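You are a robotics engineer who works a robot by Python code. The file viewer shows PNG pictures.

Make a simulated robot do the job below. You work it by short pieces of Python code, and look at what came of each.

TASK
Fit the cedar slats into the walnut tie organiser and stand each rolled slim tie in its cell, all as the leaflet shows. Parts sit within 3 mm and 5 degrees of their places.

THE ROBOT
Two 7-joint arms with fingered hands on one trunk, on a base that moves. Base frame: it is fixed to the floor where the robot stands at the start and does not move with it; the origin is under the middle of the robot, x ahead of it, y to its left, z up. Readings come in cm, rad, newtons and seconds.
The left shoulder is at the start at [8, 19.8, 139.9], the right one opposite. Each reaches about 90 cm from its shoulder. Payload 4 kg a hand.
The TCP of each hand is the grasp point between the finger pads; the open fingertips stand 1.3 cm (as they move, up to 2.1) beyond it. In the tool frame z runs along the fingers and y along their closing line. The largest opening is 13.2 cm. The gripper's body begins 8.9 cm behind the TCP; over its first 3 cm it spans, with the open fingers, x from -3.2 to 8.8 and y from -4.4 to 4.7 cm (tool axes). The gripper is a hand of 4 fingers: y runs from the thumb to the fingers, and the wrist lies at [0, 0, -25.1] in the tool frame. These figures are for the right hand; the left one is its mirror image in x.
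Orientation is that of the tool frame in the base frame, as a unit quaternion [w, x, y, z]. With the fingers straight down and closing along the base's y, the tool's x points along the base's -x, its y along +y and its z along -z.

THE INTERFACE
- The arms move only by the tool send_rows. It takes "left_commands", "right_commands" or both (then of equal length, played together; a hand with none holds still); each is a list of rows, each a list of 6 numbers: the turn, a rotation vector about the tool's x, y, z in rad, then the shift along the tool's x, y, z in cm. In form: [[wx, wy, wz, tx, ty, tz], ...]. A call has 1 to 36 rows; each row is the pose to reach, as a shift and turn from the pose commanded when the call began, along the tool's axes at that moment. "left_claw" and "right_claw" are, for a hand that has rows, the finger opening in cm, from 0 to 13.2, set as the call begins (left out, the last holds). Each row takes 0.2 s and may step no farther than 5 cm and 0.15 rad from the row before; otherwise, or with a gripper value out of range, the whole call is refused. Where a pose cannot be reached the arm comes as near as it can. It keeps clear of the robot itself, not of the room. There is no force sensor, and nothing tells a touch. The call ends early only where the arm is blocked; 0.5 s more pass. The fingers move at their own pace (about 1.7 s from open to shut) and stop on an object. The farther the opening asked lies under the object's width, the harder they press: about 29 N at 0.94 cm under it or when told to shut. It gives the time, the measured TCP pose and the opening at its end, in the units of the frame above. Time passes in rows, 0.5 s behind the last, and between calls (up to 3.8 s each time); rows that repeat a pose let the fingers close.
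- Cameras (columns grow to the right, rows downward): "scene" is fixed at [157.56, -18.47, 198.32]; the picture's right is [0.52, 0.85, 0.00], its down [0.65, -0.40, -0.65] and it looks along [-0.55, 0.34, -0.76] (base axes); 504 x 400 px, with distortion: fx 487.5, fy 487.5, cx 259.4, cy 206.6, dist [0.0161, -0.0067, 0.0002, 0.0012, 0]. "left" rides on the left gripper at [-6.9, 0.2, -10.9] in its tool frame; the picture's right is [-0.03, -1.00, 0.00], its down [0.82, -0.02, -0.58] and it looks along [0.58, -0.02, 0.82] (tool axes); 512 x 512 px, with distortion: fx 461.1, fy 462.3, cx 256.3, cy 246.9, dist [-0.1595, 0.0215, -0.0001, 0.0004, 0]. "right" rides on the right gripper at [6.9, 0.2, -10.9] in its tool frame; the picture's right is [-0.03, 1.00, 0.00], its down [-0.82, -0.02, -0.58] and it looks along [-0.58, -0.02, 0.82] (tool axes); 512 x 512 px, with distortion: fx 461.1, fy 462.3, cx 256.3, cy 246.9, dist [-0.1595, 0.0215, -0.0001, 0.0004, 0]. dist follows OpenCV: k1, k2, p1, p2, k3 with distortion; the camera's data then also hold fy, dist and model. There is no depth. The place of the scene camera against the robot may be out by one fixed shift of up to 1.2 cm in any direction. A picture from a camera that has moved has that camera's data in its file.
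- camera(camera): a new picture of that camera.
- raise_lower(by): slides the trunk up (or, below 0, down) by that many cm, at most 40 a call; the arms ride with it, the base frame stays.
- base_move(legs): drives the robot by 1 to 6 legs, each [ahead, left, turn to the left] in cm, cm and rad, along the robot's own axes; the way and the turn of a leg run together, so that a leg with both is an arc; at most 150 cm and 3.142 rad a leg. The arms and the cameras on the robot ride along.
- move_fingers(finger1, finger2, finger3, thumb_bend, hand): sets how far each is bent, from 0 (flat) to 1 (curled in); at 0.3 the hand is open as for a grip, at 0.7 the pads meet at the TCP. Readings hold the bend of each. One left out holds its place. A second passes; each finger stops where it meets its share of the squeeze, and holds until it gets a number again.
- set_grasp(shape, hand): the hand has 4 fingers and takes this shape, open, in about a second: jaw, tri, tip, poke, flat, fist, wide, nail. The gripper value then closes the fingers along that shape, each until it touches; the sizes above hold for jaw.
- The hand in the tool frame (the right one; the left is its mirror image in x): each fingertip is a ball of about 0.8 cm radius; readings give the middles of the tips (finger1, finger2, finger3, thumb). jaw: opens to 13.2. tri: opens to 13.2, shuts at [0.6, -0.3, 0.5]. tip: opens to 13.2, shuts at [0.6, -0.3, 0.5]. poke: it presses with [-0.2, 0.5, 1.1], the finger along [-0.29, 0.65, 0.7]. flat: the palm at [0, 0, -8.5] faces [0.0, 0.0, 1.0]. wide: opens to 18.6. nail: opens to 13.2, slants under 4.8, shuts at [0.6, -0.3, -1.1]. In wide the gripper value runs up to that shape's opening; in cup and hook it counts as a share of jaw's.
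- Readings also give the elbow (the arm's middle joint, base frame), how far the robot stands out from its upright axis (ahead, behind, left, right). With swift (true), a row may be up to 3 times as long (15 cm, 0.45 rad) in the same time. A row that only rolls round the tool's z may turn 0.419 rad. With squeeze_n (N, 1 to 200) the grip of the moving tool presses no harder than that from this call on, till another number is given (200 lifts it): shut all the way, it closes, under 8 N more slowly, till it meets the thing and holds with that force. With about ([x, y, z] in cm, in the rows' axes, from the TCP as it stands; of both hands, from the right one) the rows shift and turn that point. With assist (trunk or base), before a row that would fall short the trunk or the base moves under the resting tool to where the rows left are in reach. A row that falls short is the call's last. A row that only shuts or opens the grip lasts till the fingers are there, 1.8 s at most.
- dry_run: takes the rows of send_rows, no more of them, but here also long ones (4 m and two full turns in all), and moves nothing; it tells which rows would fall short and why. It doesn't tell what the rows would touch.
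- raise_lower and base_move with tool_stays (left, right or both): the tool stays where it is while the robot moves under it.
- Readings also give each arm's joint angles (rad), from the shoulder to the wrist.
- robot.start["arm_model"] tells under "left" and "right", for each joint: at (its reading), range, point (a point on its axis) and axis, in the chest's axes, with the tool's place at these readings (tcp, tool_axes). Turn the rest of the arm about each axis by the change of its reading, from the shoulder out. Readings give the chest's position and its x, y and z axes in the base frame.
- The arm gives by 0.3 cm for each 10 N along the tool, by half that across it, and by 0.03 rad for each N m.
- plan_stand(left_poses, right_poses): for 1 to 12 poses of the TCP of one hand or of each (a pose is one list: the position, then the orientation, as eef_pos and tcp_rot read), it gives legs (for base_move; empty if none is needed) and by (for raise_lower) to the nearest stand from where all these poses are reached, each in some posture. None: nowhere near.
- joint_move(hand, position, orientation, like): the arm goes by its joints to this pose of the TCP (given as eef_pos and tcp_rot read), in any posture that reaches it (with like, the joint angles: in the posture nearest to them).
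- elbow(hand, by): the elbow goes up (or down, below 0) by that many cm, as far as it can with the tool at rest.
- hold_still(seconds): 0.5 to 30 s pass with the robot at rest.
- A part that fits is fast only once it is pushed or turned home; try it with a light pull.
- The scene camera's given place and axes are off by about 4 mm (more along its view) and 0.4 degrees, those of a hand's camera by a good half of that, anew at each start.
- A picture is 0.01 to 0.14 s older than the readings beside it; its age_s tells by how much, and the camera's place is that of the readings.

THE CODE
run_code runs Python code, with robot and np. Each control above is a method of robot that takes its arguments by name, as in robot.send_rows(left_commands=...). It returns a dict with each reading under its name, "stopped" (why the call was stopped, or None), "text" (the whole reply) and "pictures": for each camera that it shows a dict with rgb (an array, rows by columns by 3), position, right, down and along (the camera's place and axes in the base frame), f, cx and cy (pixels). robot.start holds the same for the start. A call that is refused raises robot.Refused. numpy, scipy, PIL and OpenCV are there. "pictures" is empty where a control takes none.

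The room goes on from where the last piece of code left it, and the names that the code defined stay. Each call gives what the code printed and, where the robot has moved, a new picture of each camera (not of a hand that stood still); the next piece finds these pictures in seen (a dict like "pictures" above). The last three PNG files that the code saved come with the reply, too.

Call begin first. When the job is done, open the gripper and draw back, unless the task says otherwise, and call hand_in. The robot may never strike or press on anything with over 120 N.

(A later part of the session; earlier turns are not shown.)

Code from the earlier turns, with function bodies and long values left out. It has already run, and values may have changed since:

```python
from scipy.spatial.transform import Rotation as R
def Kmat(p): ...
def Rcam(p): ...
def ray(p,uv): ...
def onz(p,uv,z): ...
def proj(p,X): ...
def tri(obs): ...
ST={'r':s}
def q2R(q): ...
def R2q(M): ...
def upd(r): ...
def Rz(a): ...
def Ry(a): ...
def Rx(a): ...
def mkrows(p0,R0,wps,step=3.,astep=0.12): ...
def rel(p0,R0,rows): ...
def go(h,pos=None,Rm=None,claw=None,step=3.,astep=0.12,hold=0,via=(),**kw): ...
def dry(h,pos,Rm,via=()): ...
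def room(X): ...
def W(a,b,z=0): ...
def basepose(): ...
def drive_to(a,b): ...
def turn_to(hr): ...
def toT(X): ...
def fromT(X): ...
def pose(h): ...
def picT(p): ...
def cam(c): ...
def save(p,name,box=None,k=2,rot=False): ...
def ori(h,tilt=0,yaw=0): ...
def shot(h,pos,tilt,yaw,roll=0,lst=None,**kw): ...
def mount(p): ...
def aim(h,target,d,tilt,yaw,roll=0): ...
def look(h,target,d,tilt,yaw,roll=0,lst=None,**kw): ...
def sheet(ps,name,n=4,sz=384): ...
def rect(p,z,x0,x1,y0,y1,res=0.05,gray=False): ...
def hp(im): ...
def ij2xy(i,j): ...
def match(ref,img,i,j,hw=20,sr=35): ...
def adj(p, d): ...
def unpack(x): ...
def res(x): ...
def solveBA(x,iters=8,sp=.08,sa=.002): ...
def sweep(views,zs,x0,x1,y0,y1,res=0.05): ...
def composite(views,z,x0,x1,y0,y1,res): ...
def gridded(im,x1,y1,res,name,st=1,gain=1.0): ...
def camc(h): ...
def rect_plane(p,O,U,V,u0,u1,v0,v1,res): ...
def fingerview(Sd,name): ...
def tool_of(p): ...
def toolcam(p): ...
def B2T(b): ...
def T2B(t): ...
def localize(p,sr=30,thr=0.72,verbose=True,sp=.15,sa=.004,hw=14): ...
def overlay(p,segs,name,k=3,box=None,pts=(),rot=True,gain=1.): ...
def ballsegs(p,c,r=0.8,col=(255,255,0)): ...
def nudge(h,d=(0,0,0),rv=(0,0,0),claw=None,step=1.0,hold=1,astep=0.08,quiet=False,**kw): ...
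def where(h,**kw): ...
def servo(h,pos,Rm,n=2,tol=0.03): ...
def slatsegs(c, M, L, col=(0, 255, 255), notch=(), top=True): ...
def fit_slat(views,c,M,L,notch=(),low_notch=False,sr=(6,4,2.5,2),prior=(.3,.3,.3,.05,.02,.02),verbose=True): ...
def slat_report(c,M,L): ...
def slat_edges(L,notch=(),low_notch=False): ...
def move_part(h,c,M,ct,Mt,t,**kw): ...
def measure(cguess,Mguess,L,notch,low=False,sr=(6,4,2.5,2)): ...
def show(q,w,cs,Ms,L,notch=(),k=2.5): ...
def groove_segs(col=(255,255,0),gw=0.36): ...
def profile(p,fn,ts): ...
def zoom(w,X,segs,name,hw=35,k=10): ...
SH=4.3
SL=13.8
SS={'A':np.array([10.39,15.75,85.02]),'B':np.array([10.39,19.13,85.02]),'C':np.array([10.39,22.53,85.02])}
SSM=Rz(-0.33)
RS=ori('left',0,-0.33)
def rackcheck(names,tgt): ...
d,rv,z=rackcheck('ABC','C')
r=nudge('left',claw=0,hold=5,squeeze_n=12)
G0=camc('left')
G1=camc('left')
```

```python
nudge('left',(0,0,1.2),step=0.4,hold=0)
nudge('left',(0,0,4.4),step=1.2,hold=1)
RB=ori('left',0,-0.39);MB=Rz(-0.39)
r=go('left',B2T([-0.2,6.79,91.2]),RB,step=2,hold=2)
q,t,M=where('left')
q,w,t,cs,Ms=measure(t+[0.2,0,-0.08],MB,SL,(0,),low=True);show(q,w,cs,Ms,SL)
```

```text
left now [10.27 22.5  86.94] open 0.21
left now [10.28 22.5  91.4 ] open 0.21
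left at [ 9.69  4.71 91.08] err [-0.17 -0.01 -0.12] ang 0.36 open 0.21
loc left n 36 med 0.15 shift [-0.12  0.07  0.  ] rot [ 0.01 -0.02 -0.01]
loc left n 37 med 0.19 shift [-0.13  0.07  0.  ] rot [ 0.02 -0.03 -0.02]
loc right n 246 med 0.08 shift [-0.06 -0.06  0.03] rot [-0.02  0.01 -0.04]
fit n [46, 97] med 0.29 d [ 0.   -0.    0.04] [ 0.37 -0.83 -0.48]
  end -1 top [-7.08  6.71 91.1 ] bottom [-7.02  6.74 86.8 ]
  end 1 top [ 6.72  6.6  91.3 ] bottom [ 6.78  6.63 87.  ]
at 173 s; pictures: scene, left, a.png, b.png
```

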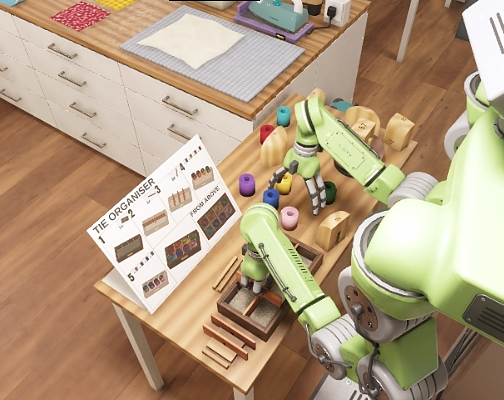

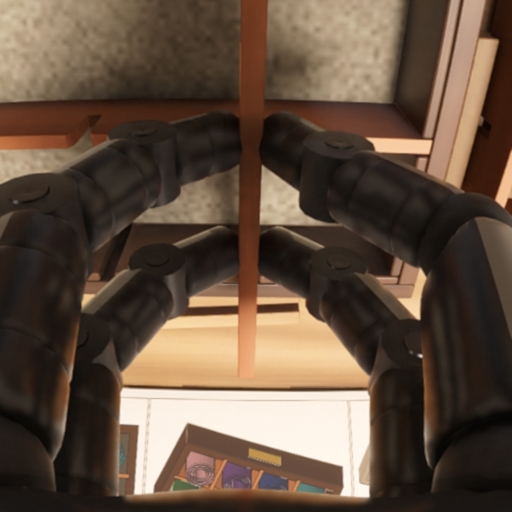

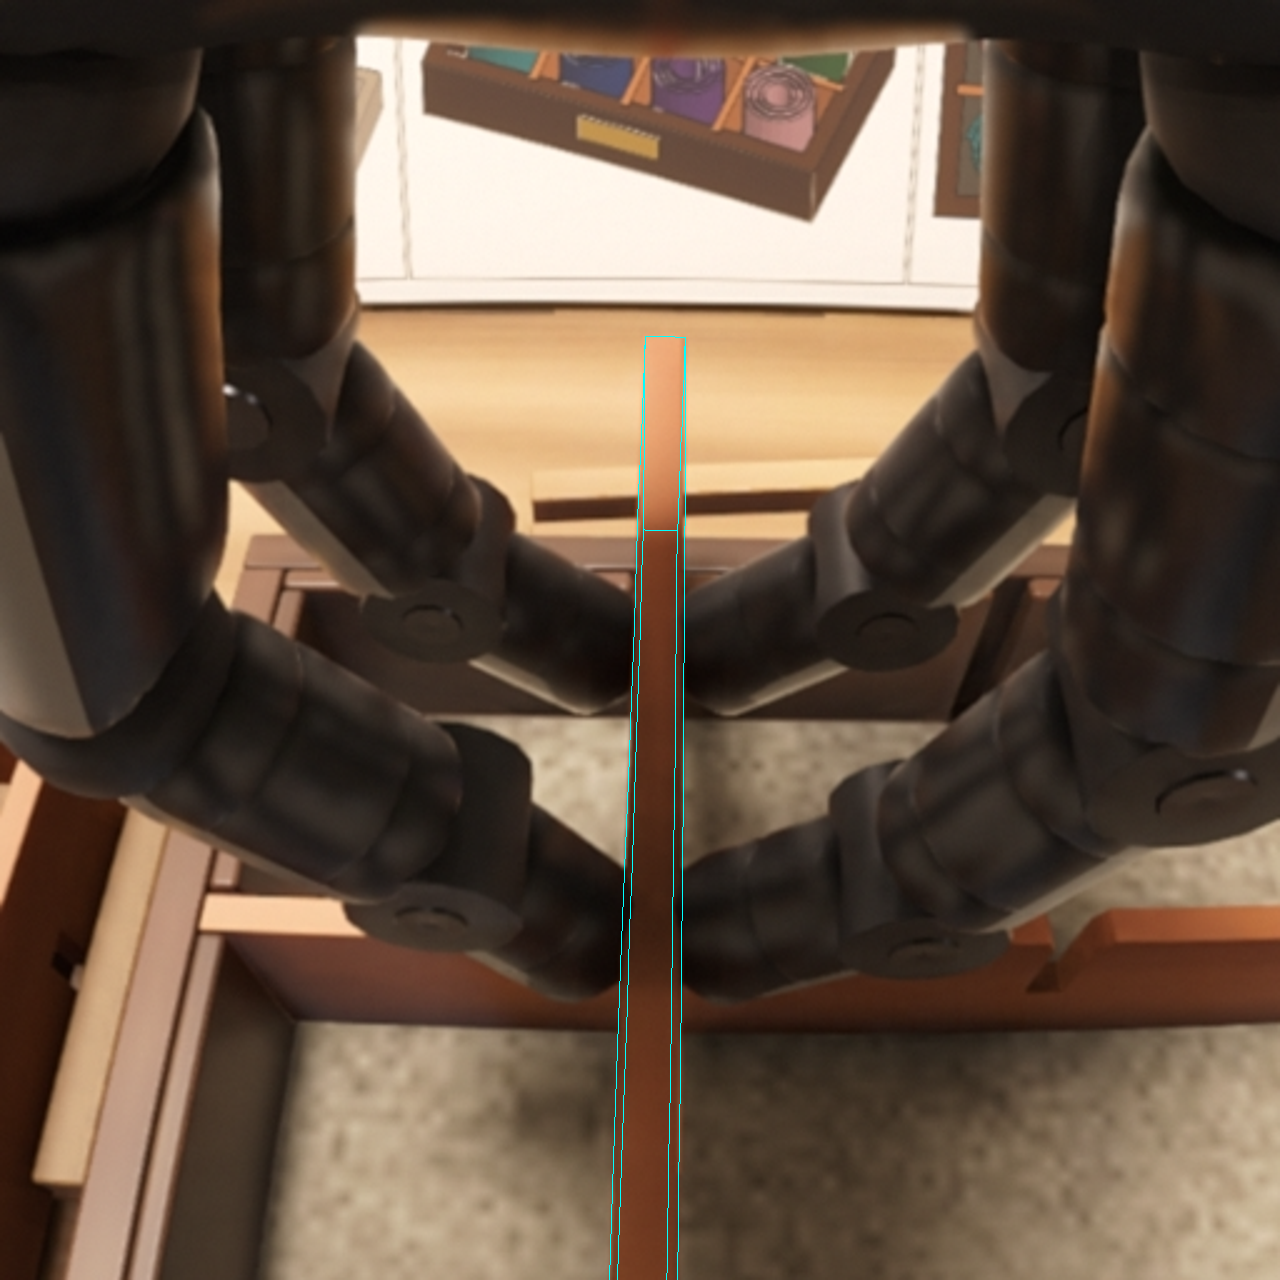

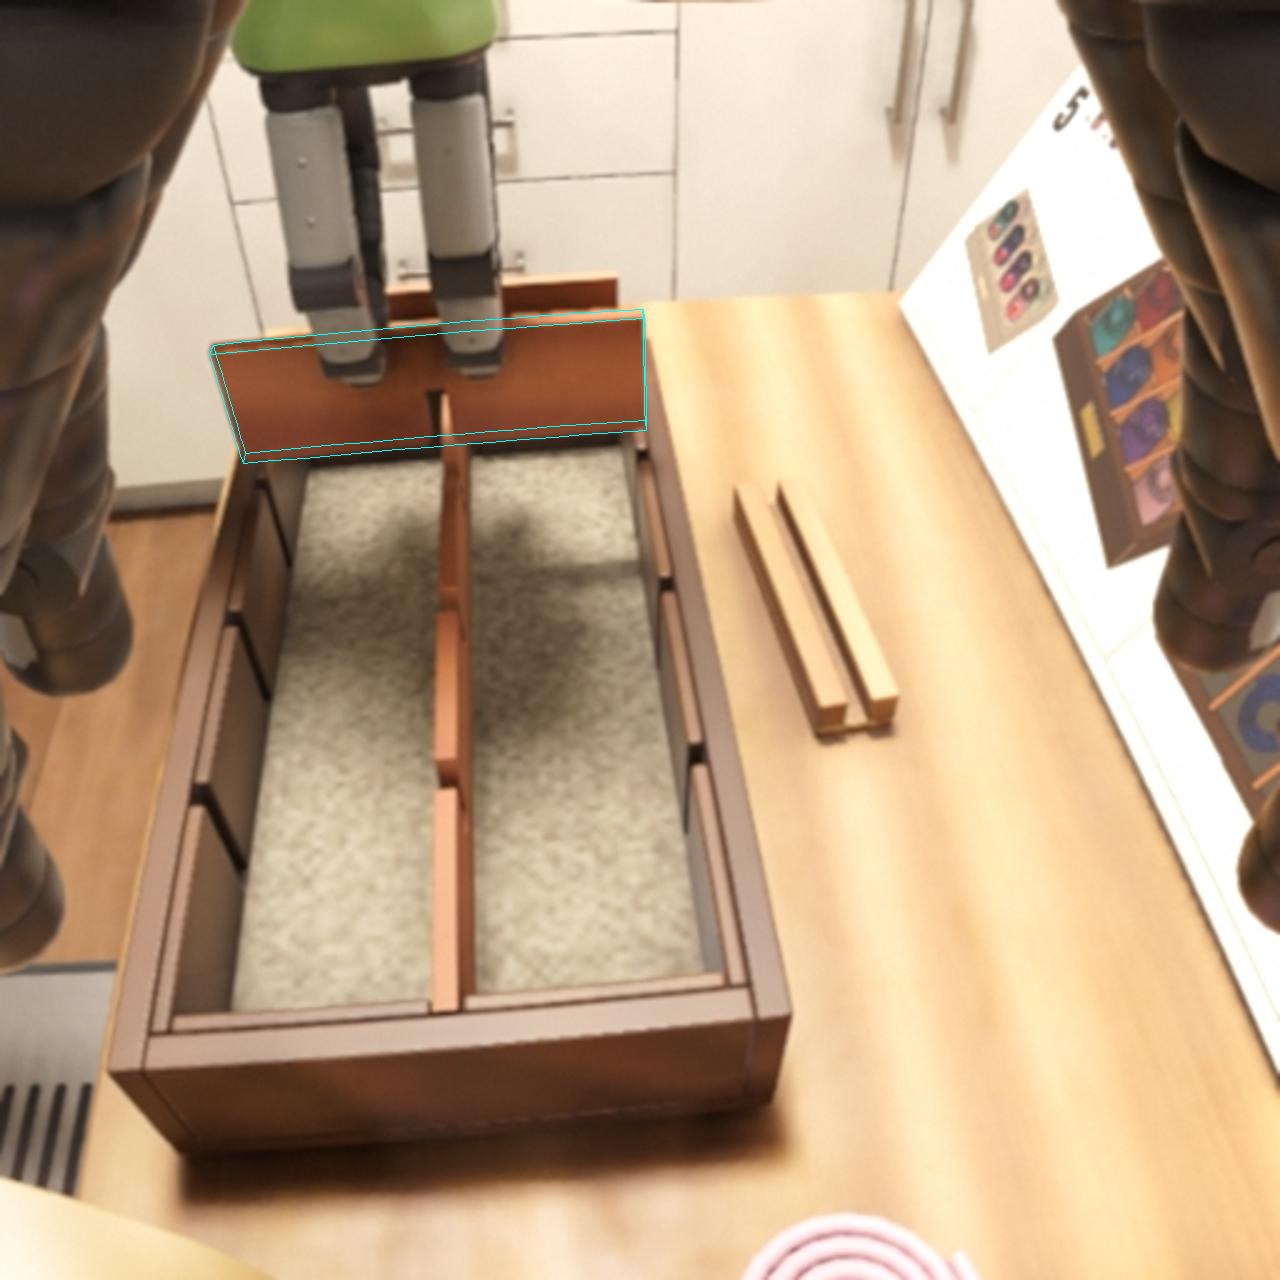

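```python
def align_short(yb,cs,Ms,t,ztop=90.25,n=5,x0=-0.01):
    ct=B2T([x0,yb,ztop])
    for i in range(n):
        err=[T2B(cs+Ms@[sa*SL/2,0,-SH])-np.array([x0+sa*SL/2,yb,ztop-SH]) for sa in(-1,1)]
        if np.abs(np.array(err)[:,:2]).max()<0.05 and np.abs(np.array(err)[:,2]).max()<0.15 and i>0: break
        g=1.0 if i==0 else 0.7
        rv=R.from_matrix(MB@Ms.T).as_rotvec();rv[0]*=0.6
        if i>0: rv=rv*g*(np.abs(rv)>0.003)
        dR=R.from_rotvec(rv).as_matrix();bc=cs+Ms@[0,0,-SH];bt=ct-[0,0,SH];bn=bc+g*(bt-bc)
        tn=bn+dR@(t-bc);nudge('left',tn-t,rv,hold=2,quiet=True)
        Mn=dR@Ms
        q,w,t,cs,Ms=measure(bn+Mn@[0,0,SH],Mn,SL,(0,),low=True,sr=(4,2.5,2))
    return q,w,t,cs,Ms
_loc=localize
def localize(p,verbose=False,**kw): return _loc(p,verbose=verbose,**kw)
q,w,t,cs,Ms=align_short(6.79,cs,Ms,t);show(q,w,cs,Ms,SL,k=2)
```

```text
fit n [53, 96] med 0.29 d [0.05 0.06 0.09] [1.02 0.43 0.07]
  end -1 top [-6.86  6.83 90.39] bottom [-6.9   6.91 86.09]
  end 1 top [ 6.94  6.85 90.28] bottom [ 6.9   6.93 85.98]
fit n [51, 97] med 0.27 d [ 0.04 -0.05  0.01] [-0.06 -0.13 -0.  ]
  end -1 top [-6.86  6.72 90.29] bottom [-6.86  6.77 85.99]
  end 1 top [ 6.94  6.74 90.29] bottom [ 6.94  6.78 85.99]
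at 174 s; pictures: scene, left, a.png, b.png
```

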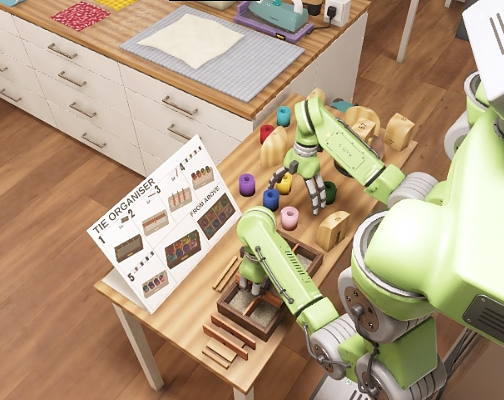

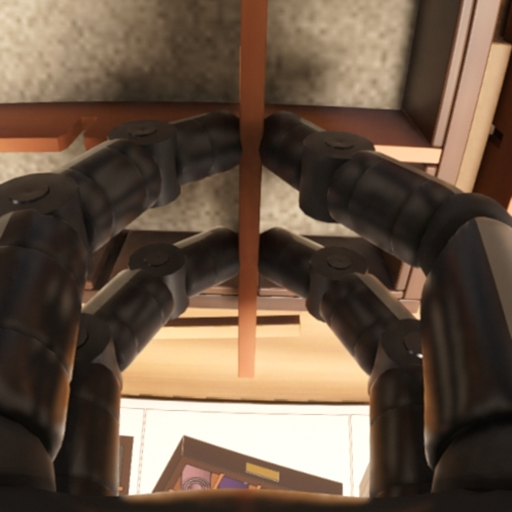

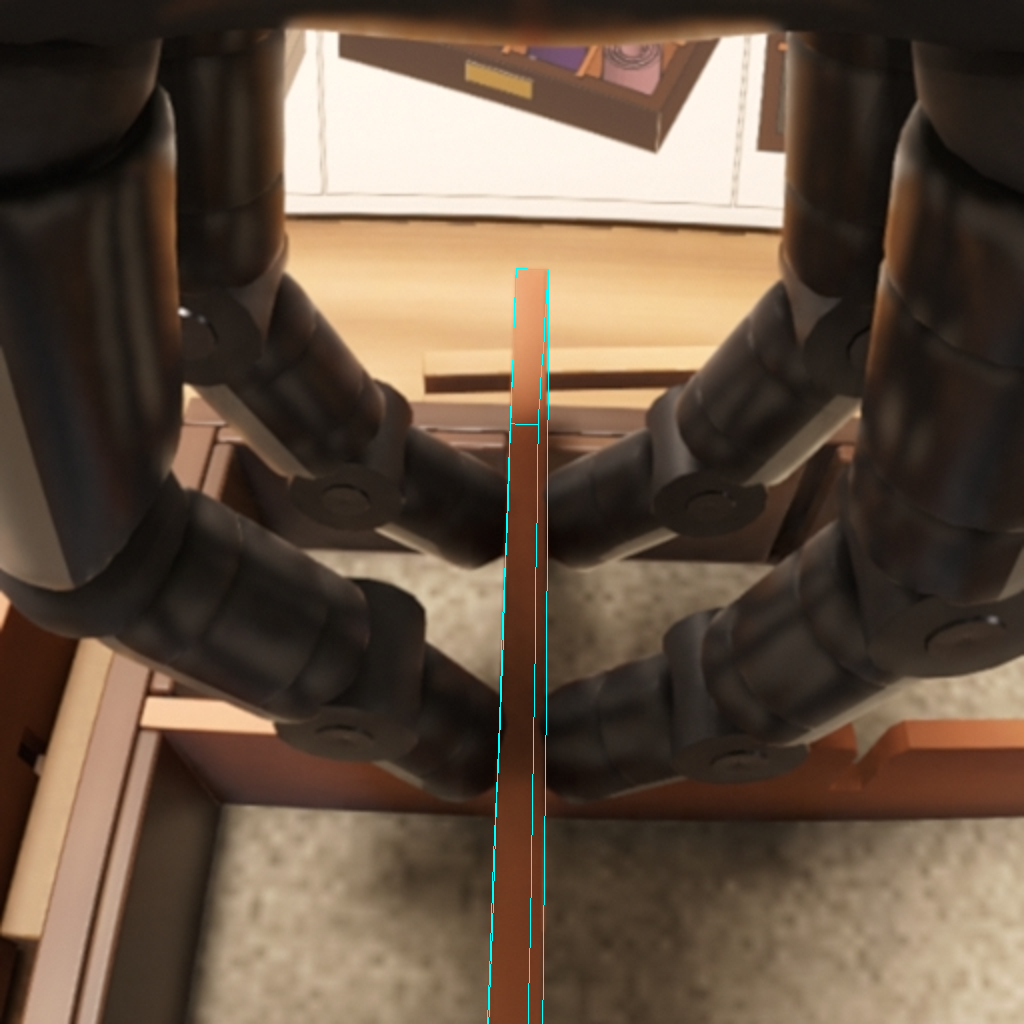

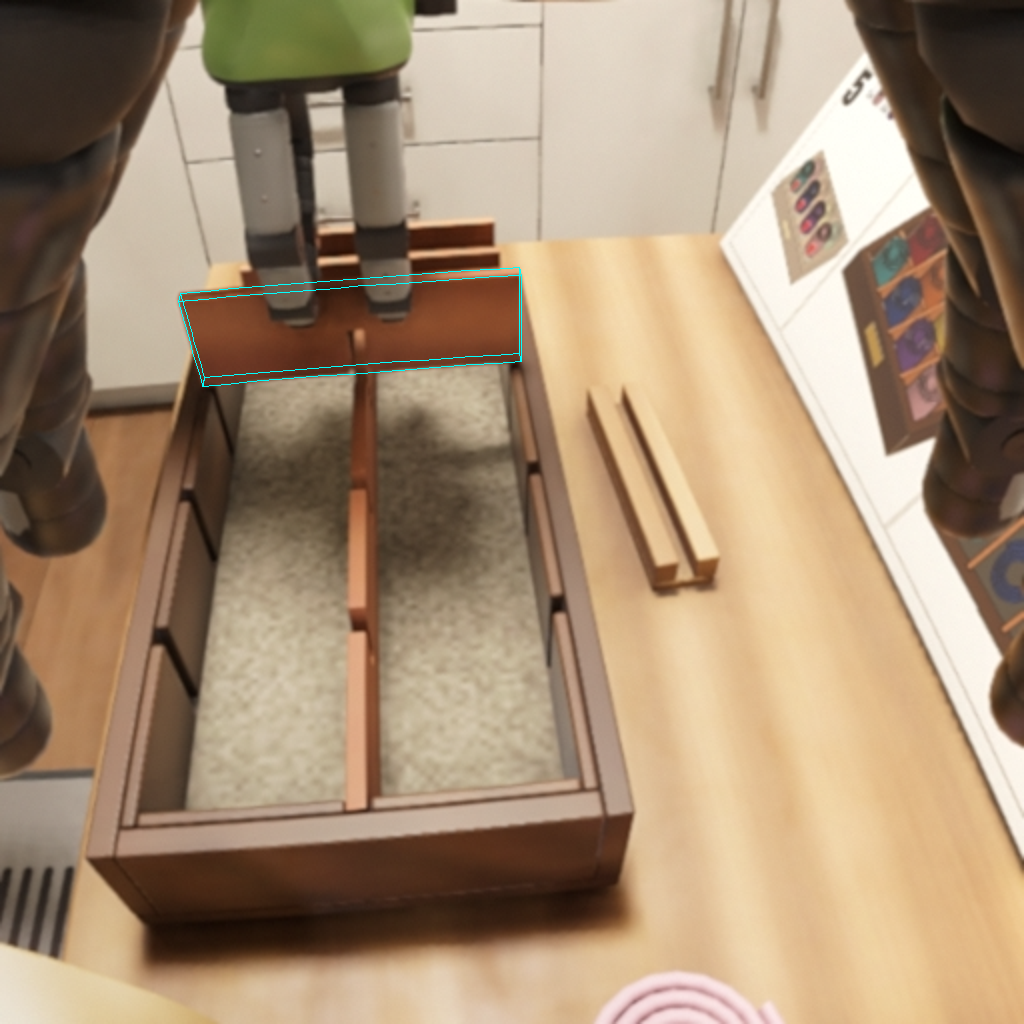

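```python
def descend(dz,cs,Ms,d=(0,0)):
    nudge('left',(d[0],d[1],-dz),step=0.2,hold=2,quiet=True)
    q,w,t,cs,Ms=measure(cs+[d[0],d[1],-dz],Ms,SL,(0,),low=True,sr=(4,2.5,2));print(' tcp',T2B(t),'slat-tcp z',round(cs[2]-t[2],2),'open',ST['r']['left_opening'])
    return q,w,t,cs,Ms
print(cs[2]-t[2])
q,w,t,cs,Ms=descend(0.6,cs,Ms,d=(-0.03,0));show(q,w,cs,Ms,SL,k=2)
```

```text
-0.029478007046861876
fit n [58, 98] med 0.25 d [0.06 0.16 0.03] [0.04 0.1  0.02]
  end -1 top [-6.83  6.87 89.73] bottom [-6.84  6.92 85.43]
  end 1 top [ 6.97  6.9  89.7 ] bottom [ 6.96  6.94 85.4 ]
 tcp [-0.14  6.88 89.75] slat-tcp z -0.03 open 0.21
at 175 s; pictures: scene, left, a.png, b.png
```

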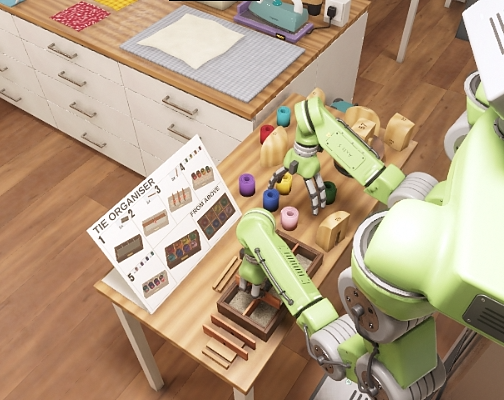

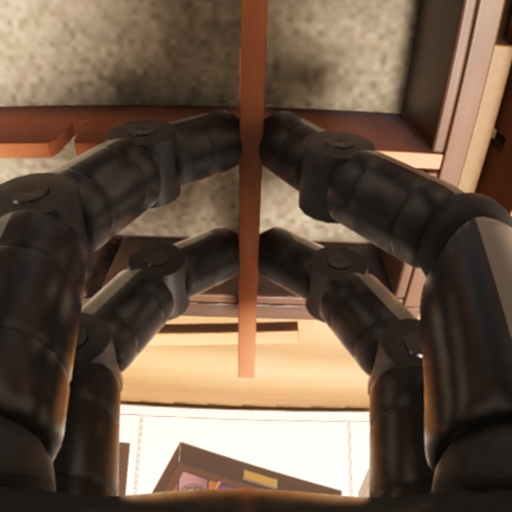

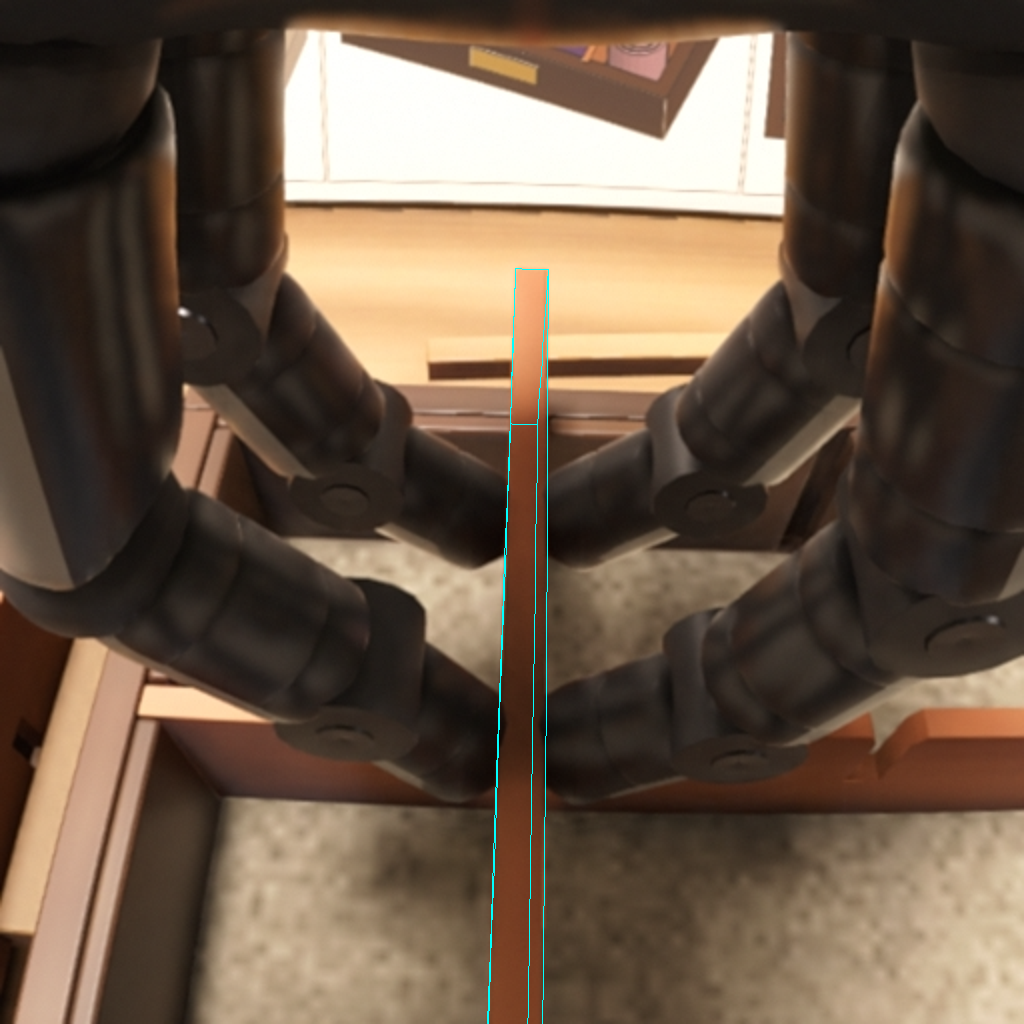

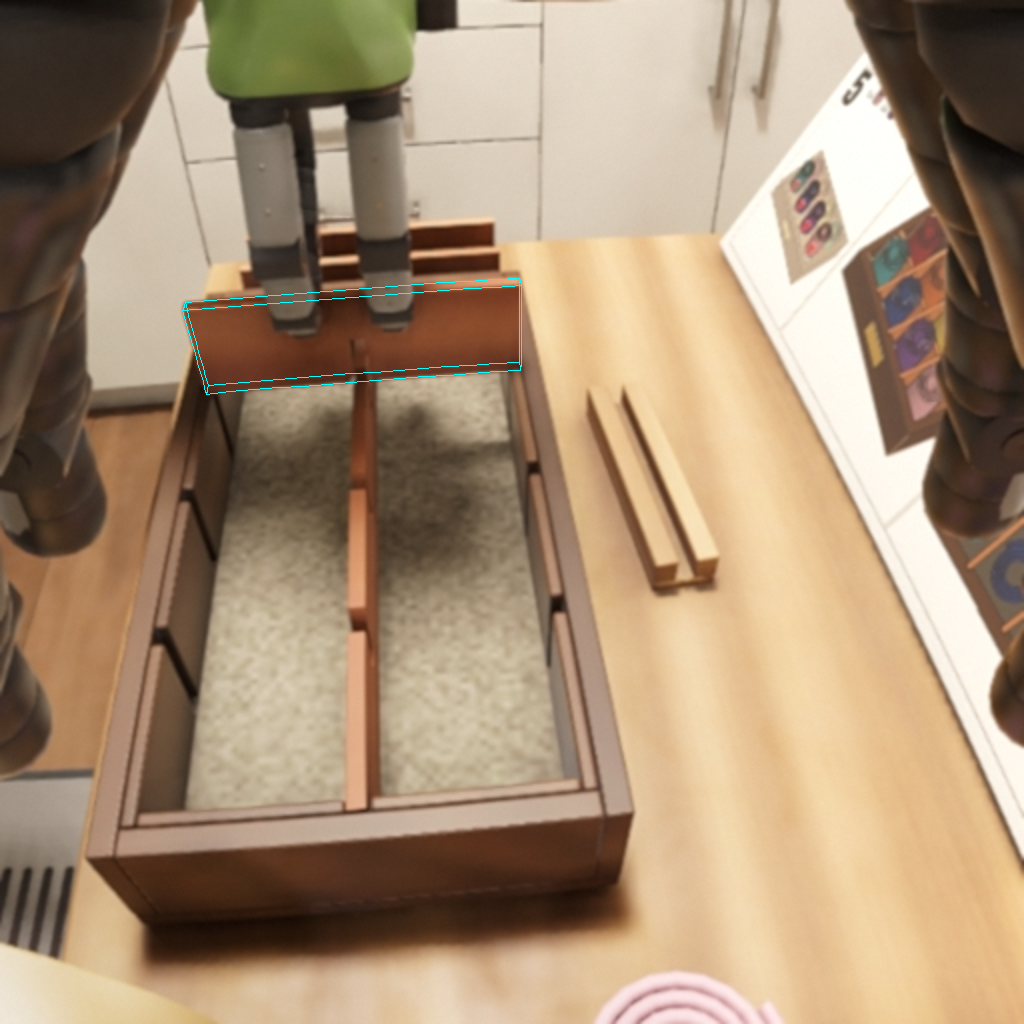

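```python
q,w,t,cs,Ms=descend(0.0,cs,Ms,d=(-0.06,-0.11))
q,w,t,cs,Ms=descend(0.6,cs,Ms);show(q,w,cs,Ms,SL,k=2)
```

```text
fit n [52, 98] med 0.24 d [-0.02 -0.05 -0.05] [ 0.11 -0.03  0.01]
  end -1 top [-6.9   6.71 89.68] bottom [-6.91  6.77 85.38]
  end 1 top [ 6.9   6.74 89.66] bottom [ 6.89  6.8  85.36]
 tcp [-0.21  6.72 89.71] slat-tcp z -0.04 open 0.21
fit n [52, 98] med 0.27 d [-0.04 -0.03  0.03] [ 0.4   0.01 -0.08]
  end -1 top [-6.94  6.69 89.11] bottom [-6.95  6.78 84.81]
  end 1 top [ 6.86  6.69 89.09] bottom [ 6.85  6.78 84.79]
 tcp [-0.29  6.69 89.12] slat-tcp z -0.02 open 0.21
at 177 s; pictures: scene, left, a.png, b.png
```

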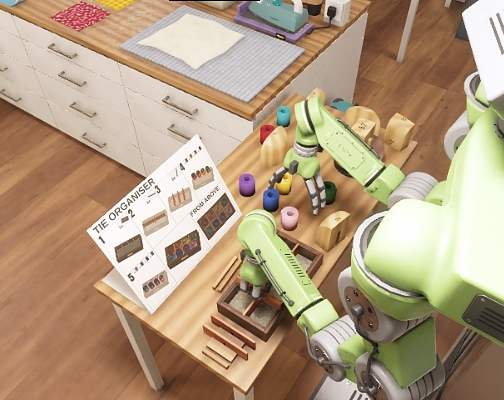

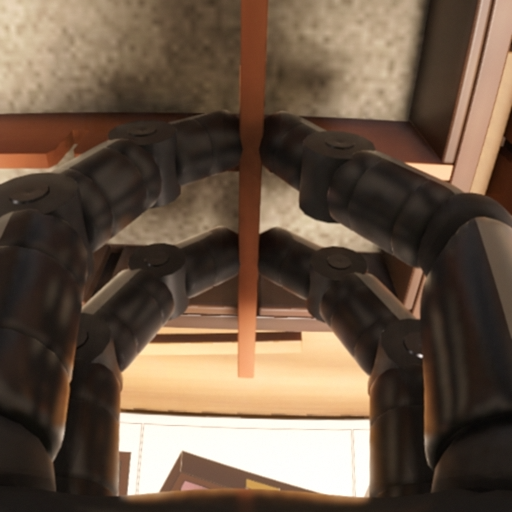

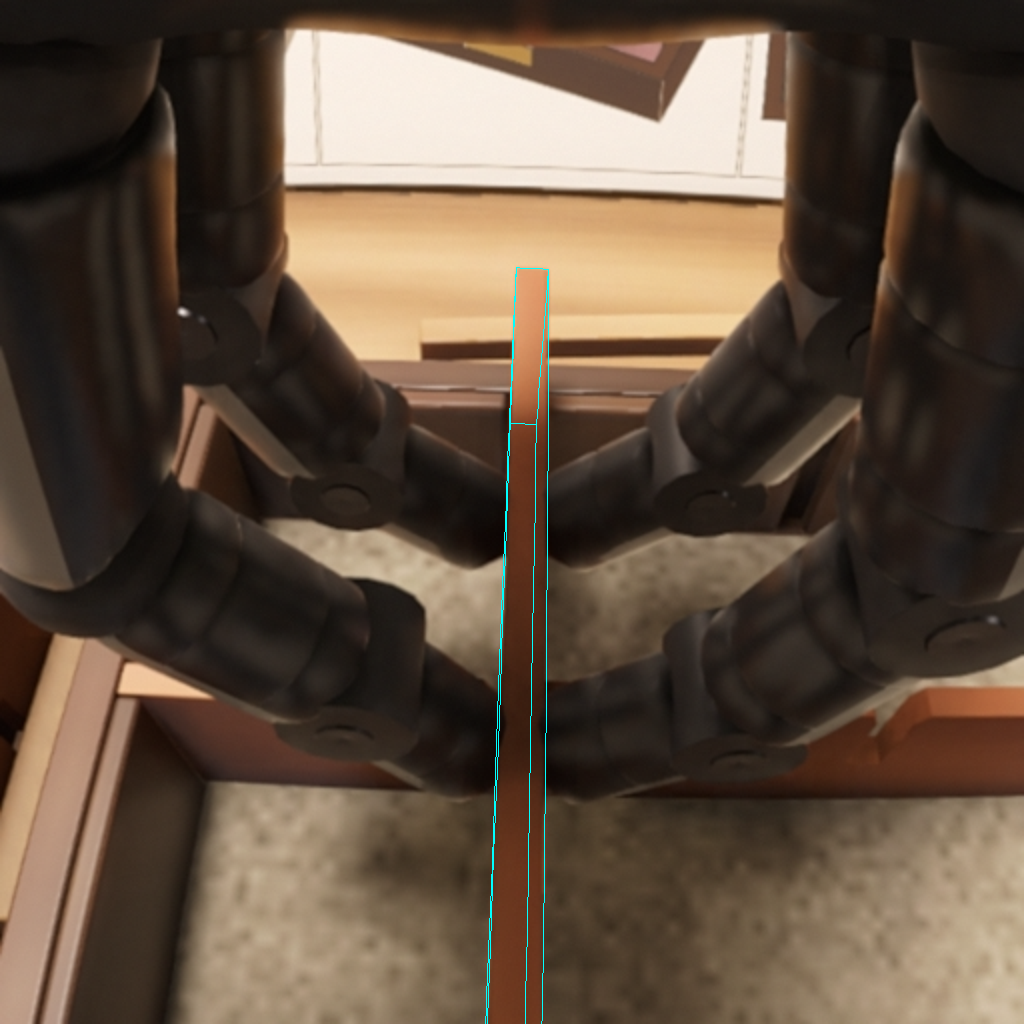

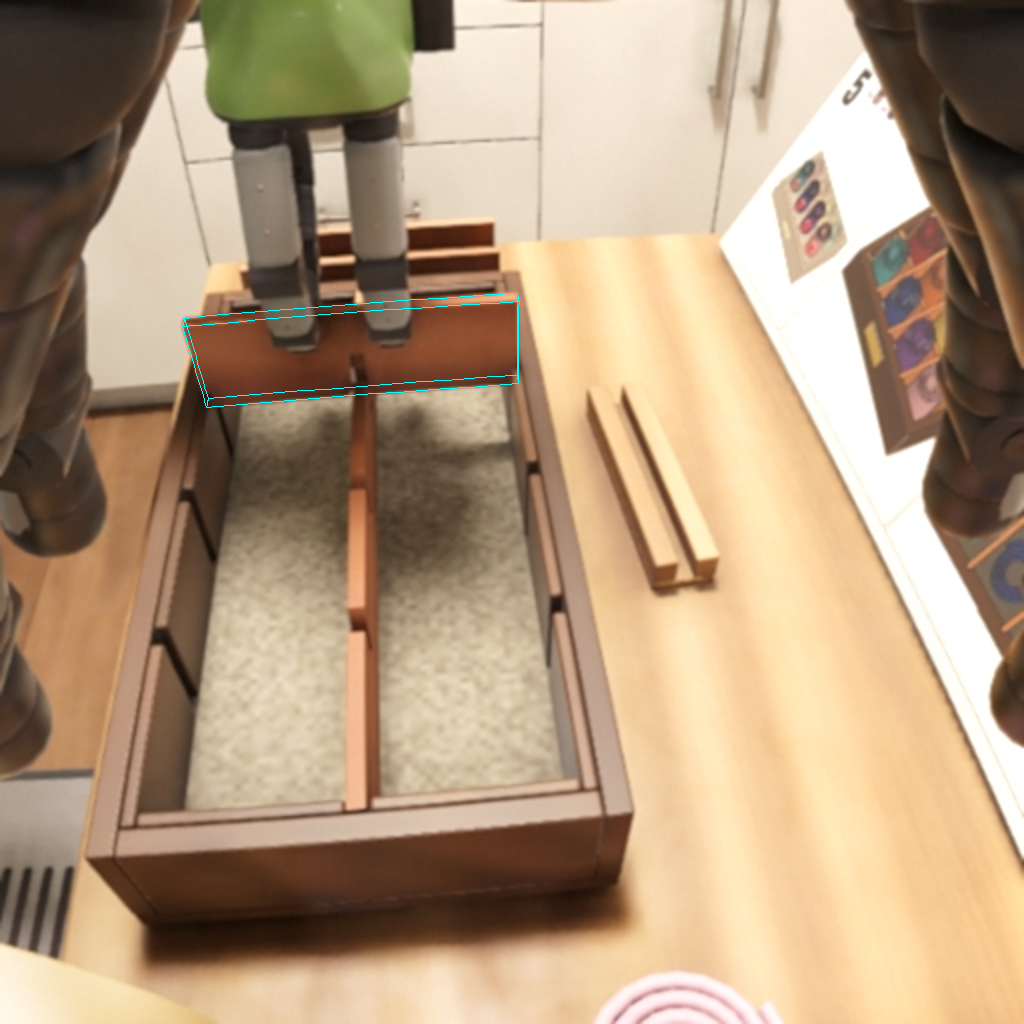

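```python
def push_short(yb,cs,Ms,t,zend=85.6,x0=-0.02):
    ref=cs[2]-t[2]
    while cs[2]>zend+0.12:
        b=T2B(cs+Ms@[0,0,-1.5]);dz=min(0.7,cs[2]-zend)
        q,w,t,cs,Ms=descend(dz,cs,Ms,d=(0.6*(x0-b[0]),0.6*(yb-b[1])))
        if cs[2]-t[2]-ref>0.15 or abs(Ms[2,0])>0.03: print('SLIP');break
        if dz<0.7: break
    return q,w,t,cs,Ms
q,w,t,cs,Ms=push_short(6.79,cs,Ms,t);show(q,w,cs,Ms,SL,k=2)
```

```text
fit n [51, 95] med 0.29 d [-0.03  0.09  0.02] [-0.94 -0.18  0.08]
  end -1 top [-6.95  6.81 88.41] bottom [-6.95  6.83 84.11]
  end 1 top [ 6.85  6.83 88.43] bottom [ 6.85  6.85 84.13]
 tcp [-0.29  6.81 88.44] slat-tcp z -0.02 open 0.21
fit n [52, 90] med 0.32 d [-0.01 -0.02  0.06] [-0.31  0.17 -0.02]
  end -1 top [-6.95  6.77 87.79] bottom [-6.95  6.76 83.49]
  end 1 top [ 6.85  6.79 87.78] bottom [ 6.85  6.78 83.48]
 tcp [-0.25  6.77 87.79] slat-tcp z -0.01 open 0.21
fit n [51, 87] med 0.25 d [ 0.03 -0.    0.01] [-0.34 -0.14  0.01]
  end -1 top [-6.9   6.78 87.09] bottom [-6.9   6.74 82.79]
  end 1 top [ 6.9   6.8  87.11] bottom [ 6.9   6.77 82.81]
 tcp [-0.24  6.78 87.12] slat-tcp z -0.02 open 0.21
fit n [52, 89] med 0.33 d [ 0.05  0.01 -0.03] [-1.06 -0.18  0.03]
  end -1 top [-6.86  6.79 86.34] bottom [-6.84  6.68 82.04]
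  end 1 top [ 6.94  6.82 86.4 ] bottom [ 6.96  6.71 82.1 ]
 tcp [-0.19  6.8  86.35] slat-tcp z 0.02 open 0.21
fit n [51, 95] med 0.28 d [-0.04  0.01  0.01] [ 0.08  0.1  -0.11]
  end -1 top [-6.94  6.82 85.66] bottom [-6.93  6.72 81.36]
  end 1 top [ 6.86  6.83 85.69] bottom [ 6.87  6.72 81.39]
 tcp [-0.27  6.82 85.69] slat-tcp z -0.01 open 0.21
at 184 s; pictures: scene, left, a.png, b.png
```

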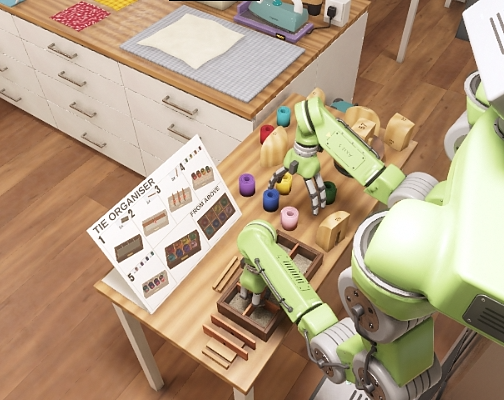

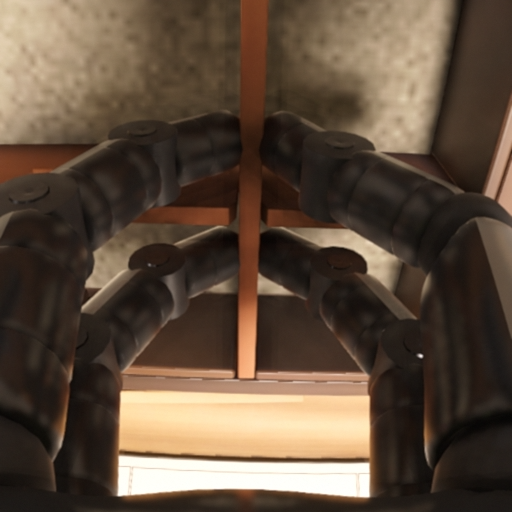

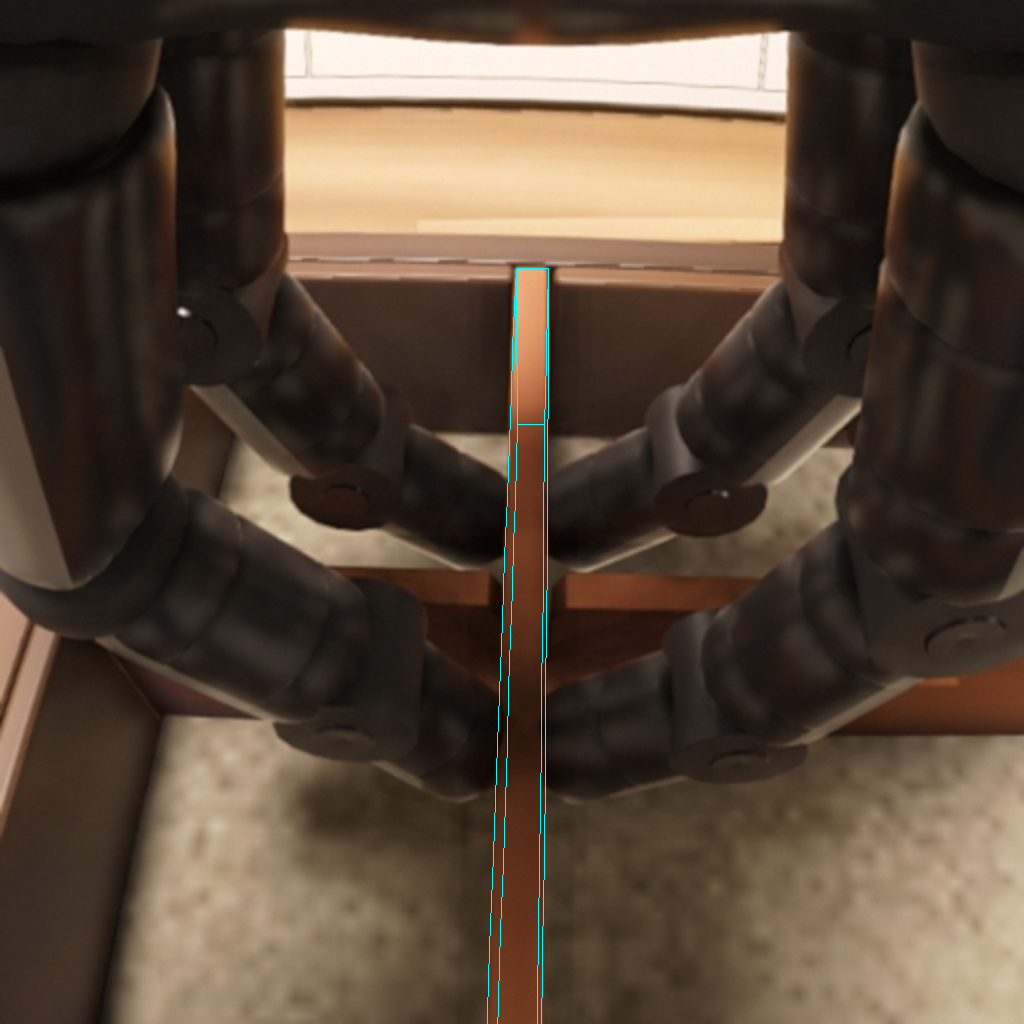

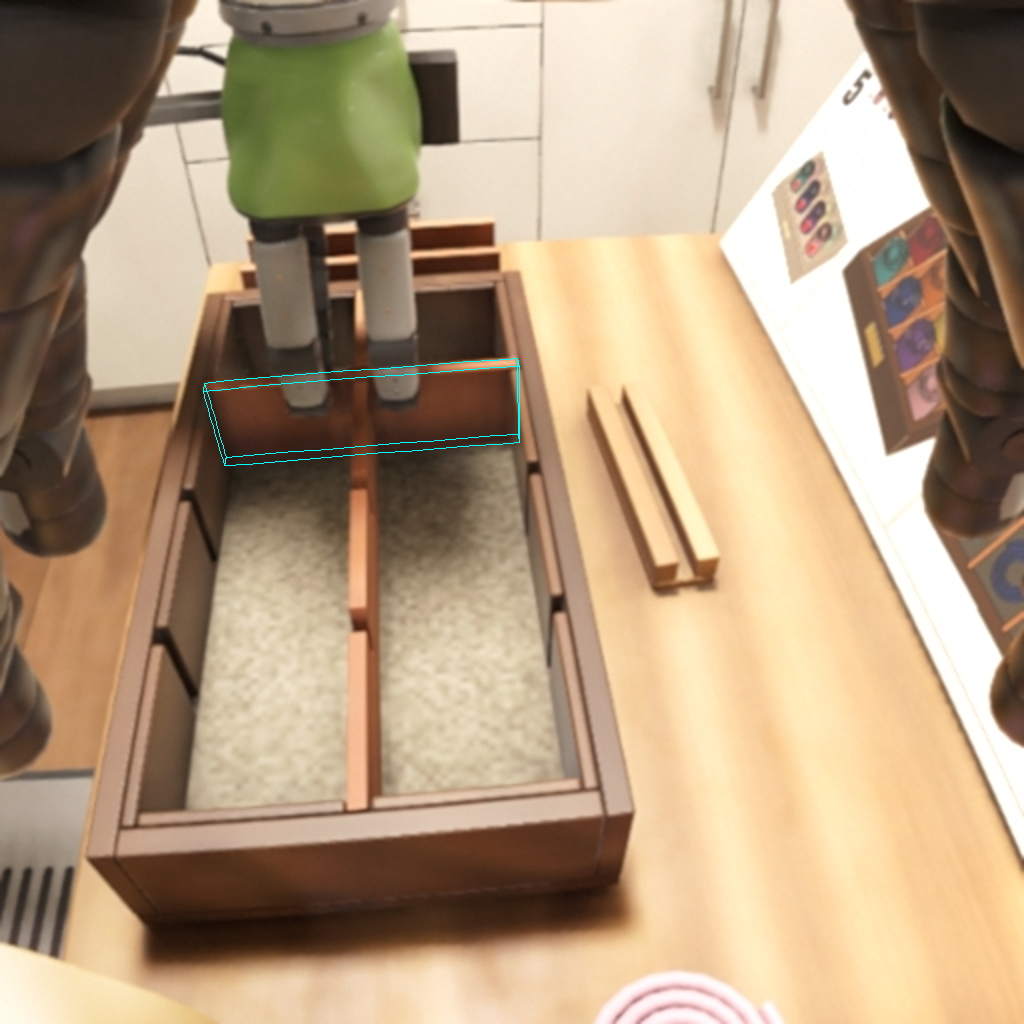

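```python
nudge('left',(0,0,-0.12),hold=1,quiet=True)
nudge('left',claw=1.25,hold=4)
nudge('left',(0,0,4.5),step=1.2,hold=1)
q,w,t,cs,Ms=measure(cs,Ms,SL,(0,),low=True,sr=(4,2.5,2))
RS=Rx(-2.5)@ori('left',0,-0.33)
r=go('left',SS['B']+[0,0,2.5],RS,via=[(SS['B']+[0,0,5],RS)],hold=2)
d,rv,z=rackcheck('AB','B')
nudge('left',(d[0],d[1],85.6-z),rv*0.7,step=0.6,hold=2)
d,rv,z=rackcheck('AB','B')
```

```text
left now [ 9.83  4.74 85.46] open 1.16
left now [ 9.74  4.67 89.83] open 1.16
fit n [61, 98] med 0.4 d [ 0.01 -0.06 -0.02] [-0.22 -0.1   0.01]
  end -1 top [-6.92  6.76 85.62] bottom [-6.91  6.64 81.33]
  end 1 top [ 6.88  6.77 85.68] bottom [ 6.89  6.65 81.38]
left at [10.4  19.18 87.7 ] err [0.01 0.05 0.18] ang 0.16 open 1.16
fit n [61] med 0.21 d [0.06 0.07 0.  ] [ 0.    0.   -0.09]
tcp cam [10.43 19.3  87.88] tcp read [10.4  19.18 87.7 ] slat-tcp [ 0.01 -0.1  -2.86] rot diff [-0.03 -0.11 -0.24]
left now [10.5  19.42 85.49] open 1.16
fit n [57] med 0.21 d [-0.02  0.09 -0.  ] [-0.    0.   -0.23]
tcp cam [10.44 19.22 85.57] tcp read [10.5  19.42 85.49] slat-tcp [-0.07 -0.01 -0.55] rot diff [-0.14 -0.07 -0.33]
at 191 s; pictures: scene, left, a.png
```

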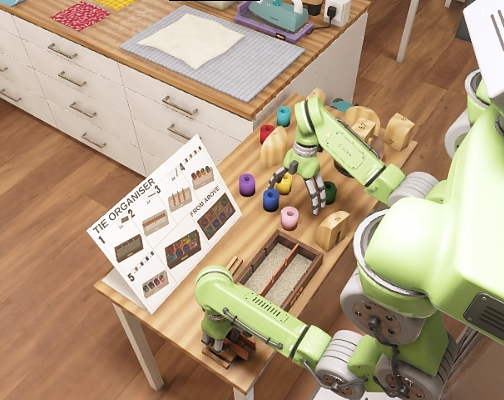

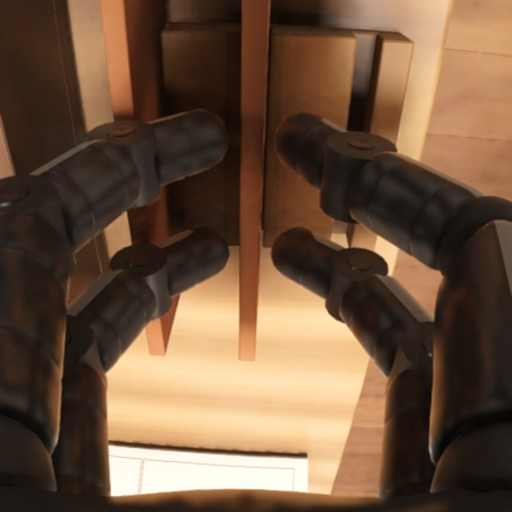

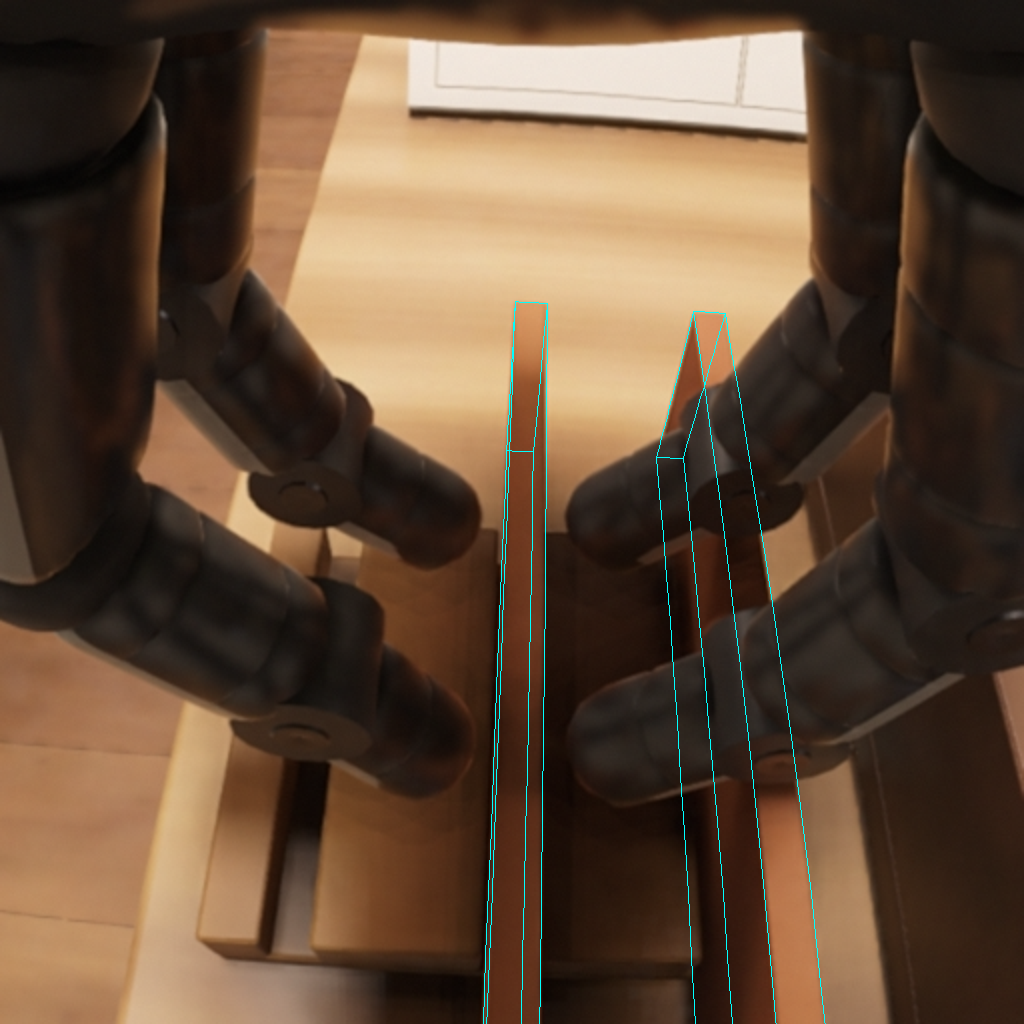

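```python
nudge('left',(-0.03,0.02,85.08-z),step=0.25,hold=2)
d,rv,z=rackcheck('AB','B')
r=nudge('left',claw=0,hold=5,squeeze_n=12);print(r['left_fingertips'])
G0=camc('left');save(G0,'b.png',rot=True)
nudge('left',(0,0,0.8),step=0.25,hold=2)
G1=camc('left');save(G1,'c.png',rot=True)
```

```text
left now [10.35 19.15 85.04] open 1.16
fit n [56] med 0.24 d [ 0.06 -0.04 -0.  ] [-0.    0.   -0.08]
tcp cam [10.46 19.07 85.07] tcp read [10.35 19.15 85.04] slat-tcp [-0.01  0.03 -0.05] rot diff [-0.05 -0.09 -0.27]
left now [10.35 19.15 85.04] open 0.25
[[-1.75, 0.88, 0.45], [1.81, 0.87, 0.47], [1.75, -0.85, 0.47], [-1.79, -0.79, 0.45]]
left now [10.4  19.22 85.8 ] open 0.25
at 195 s; pictures: scene, left, a.png, b.png, c.png
```

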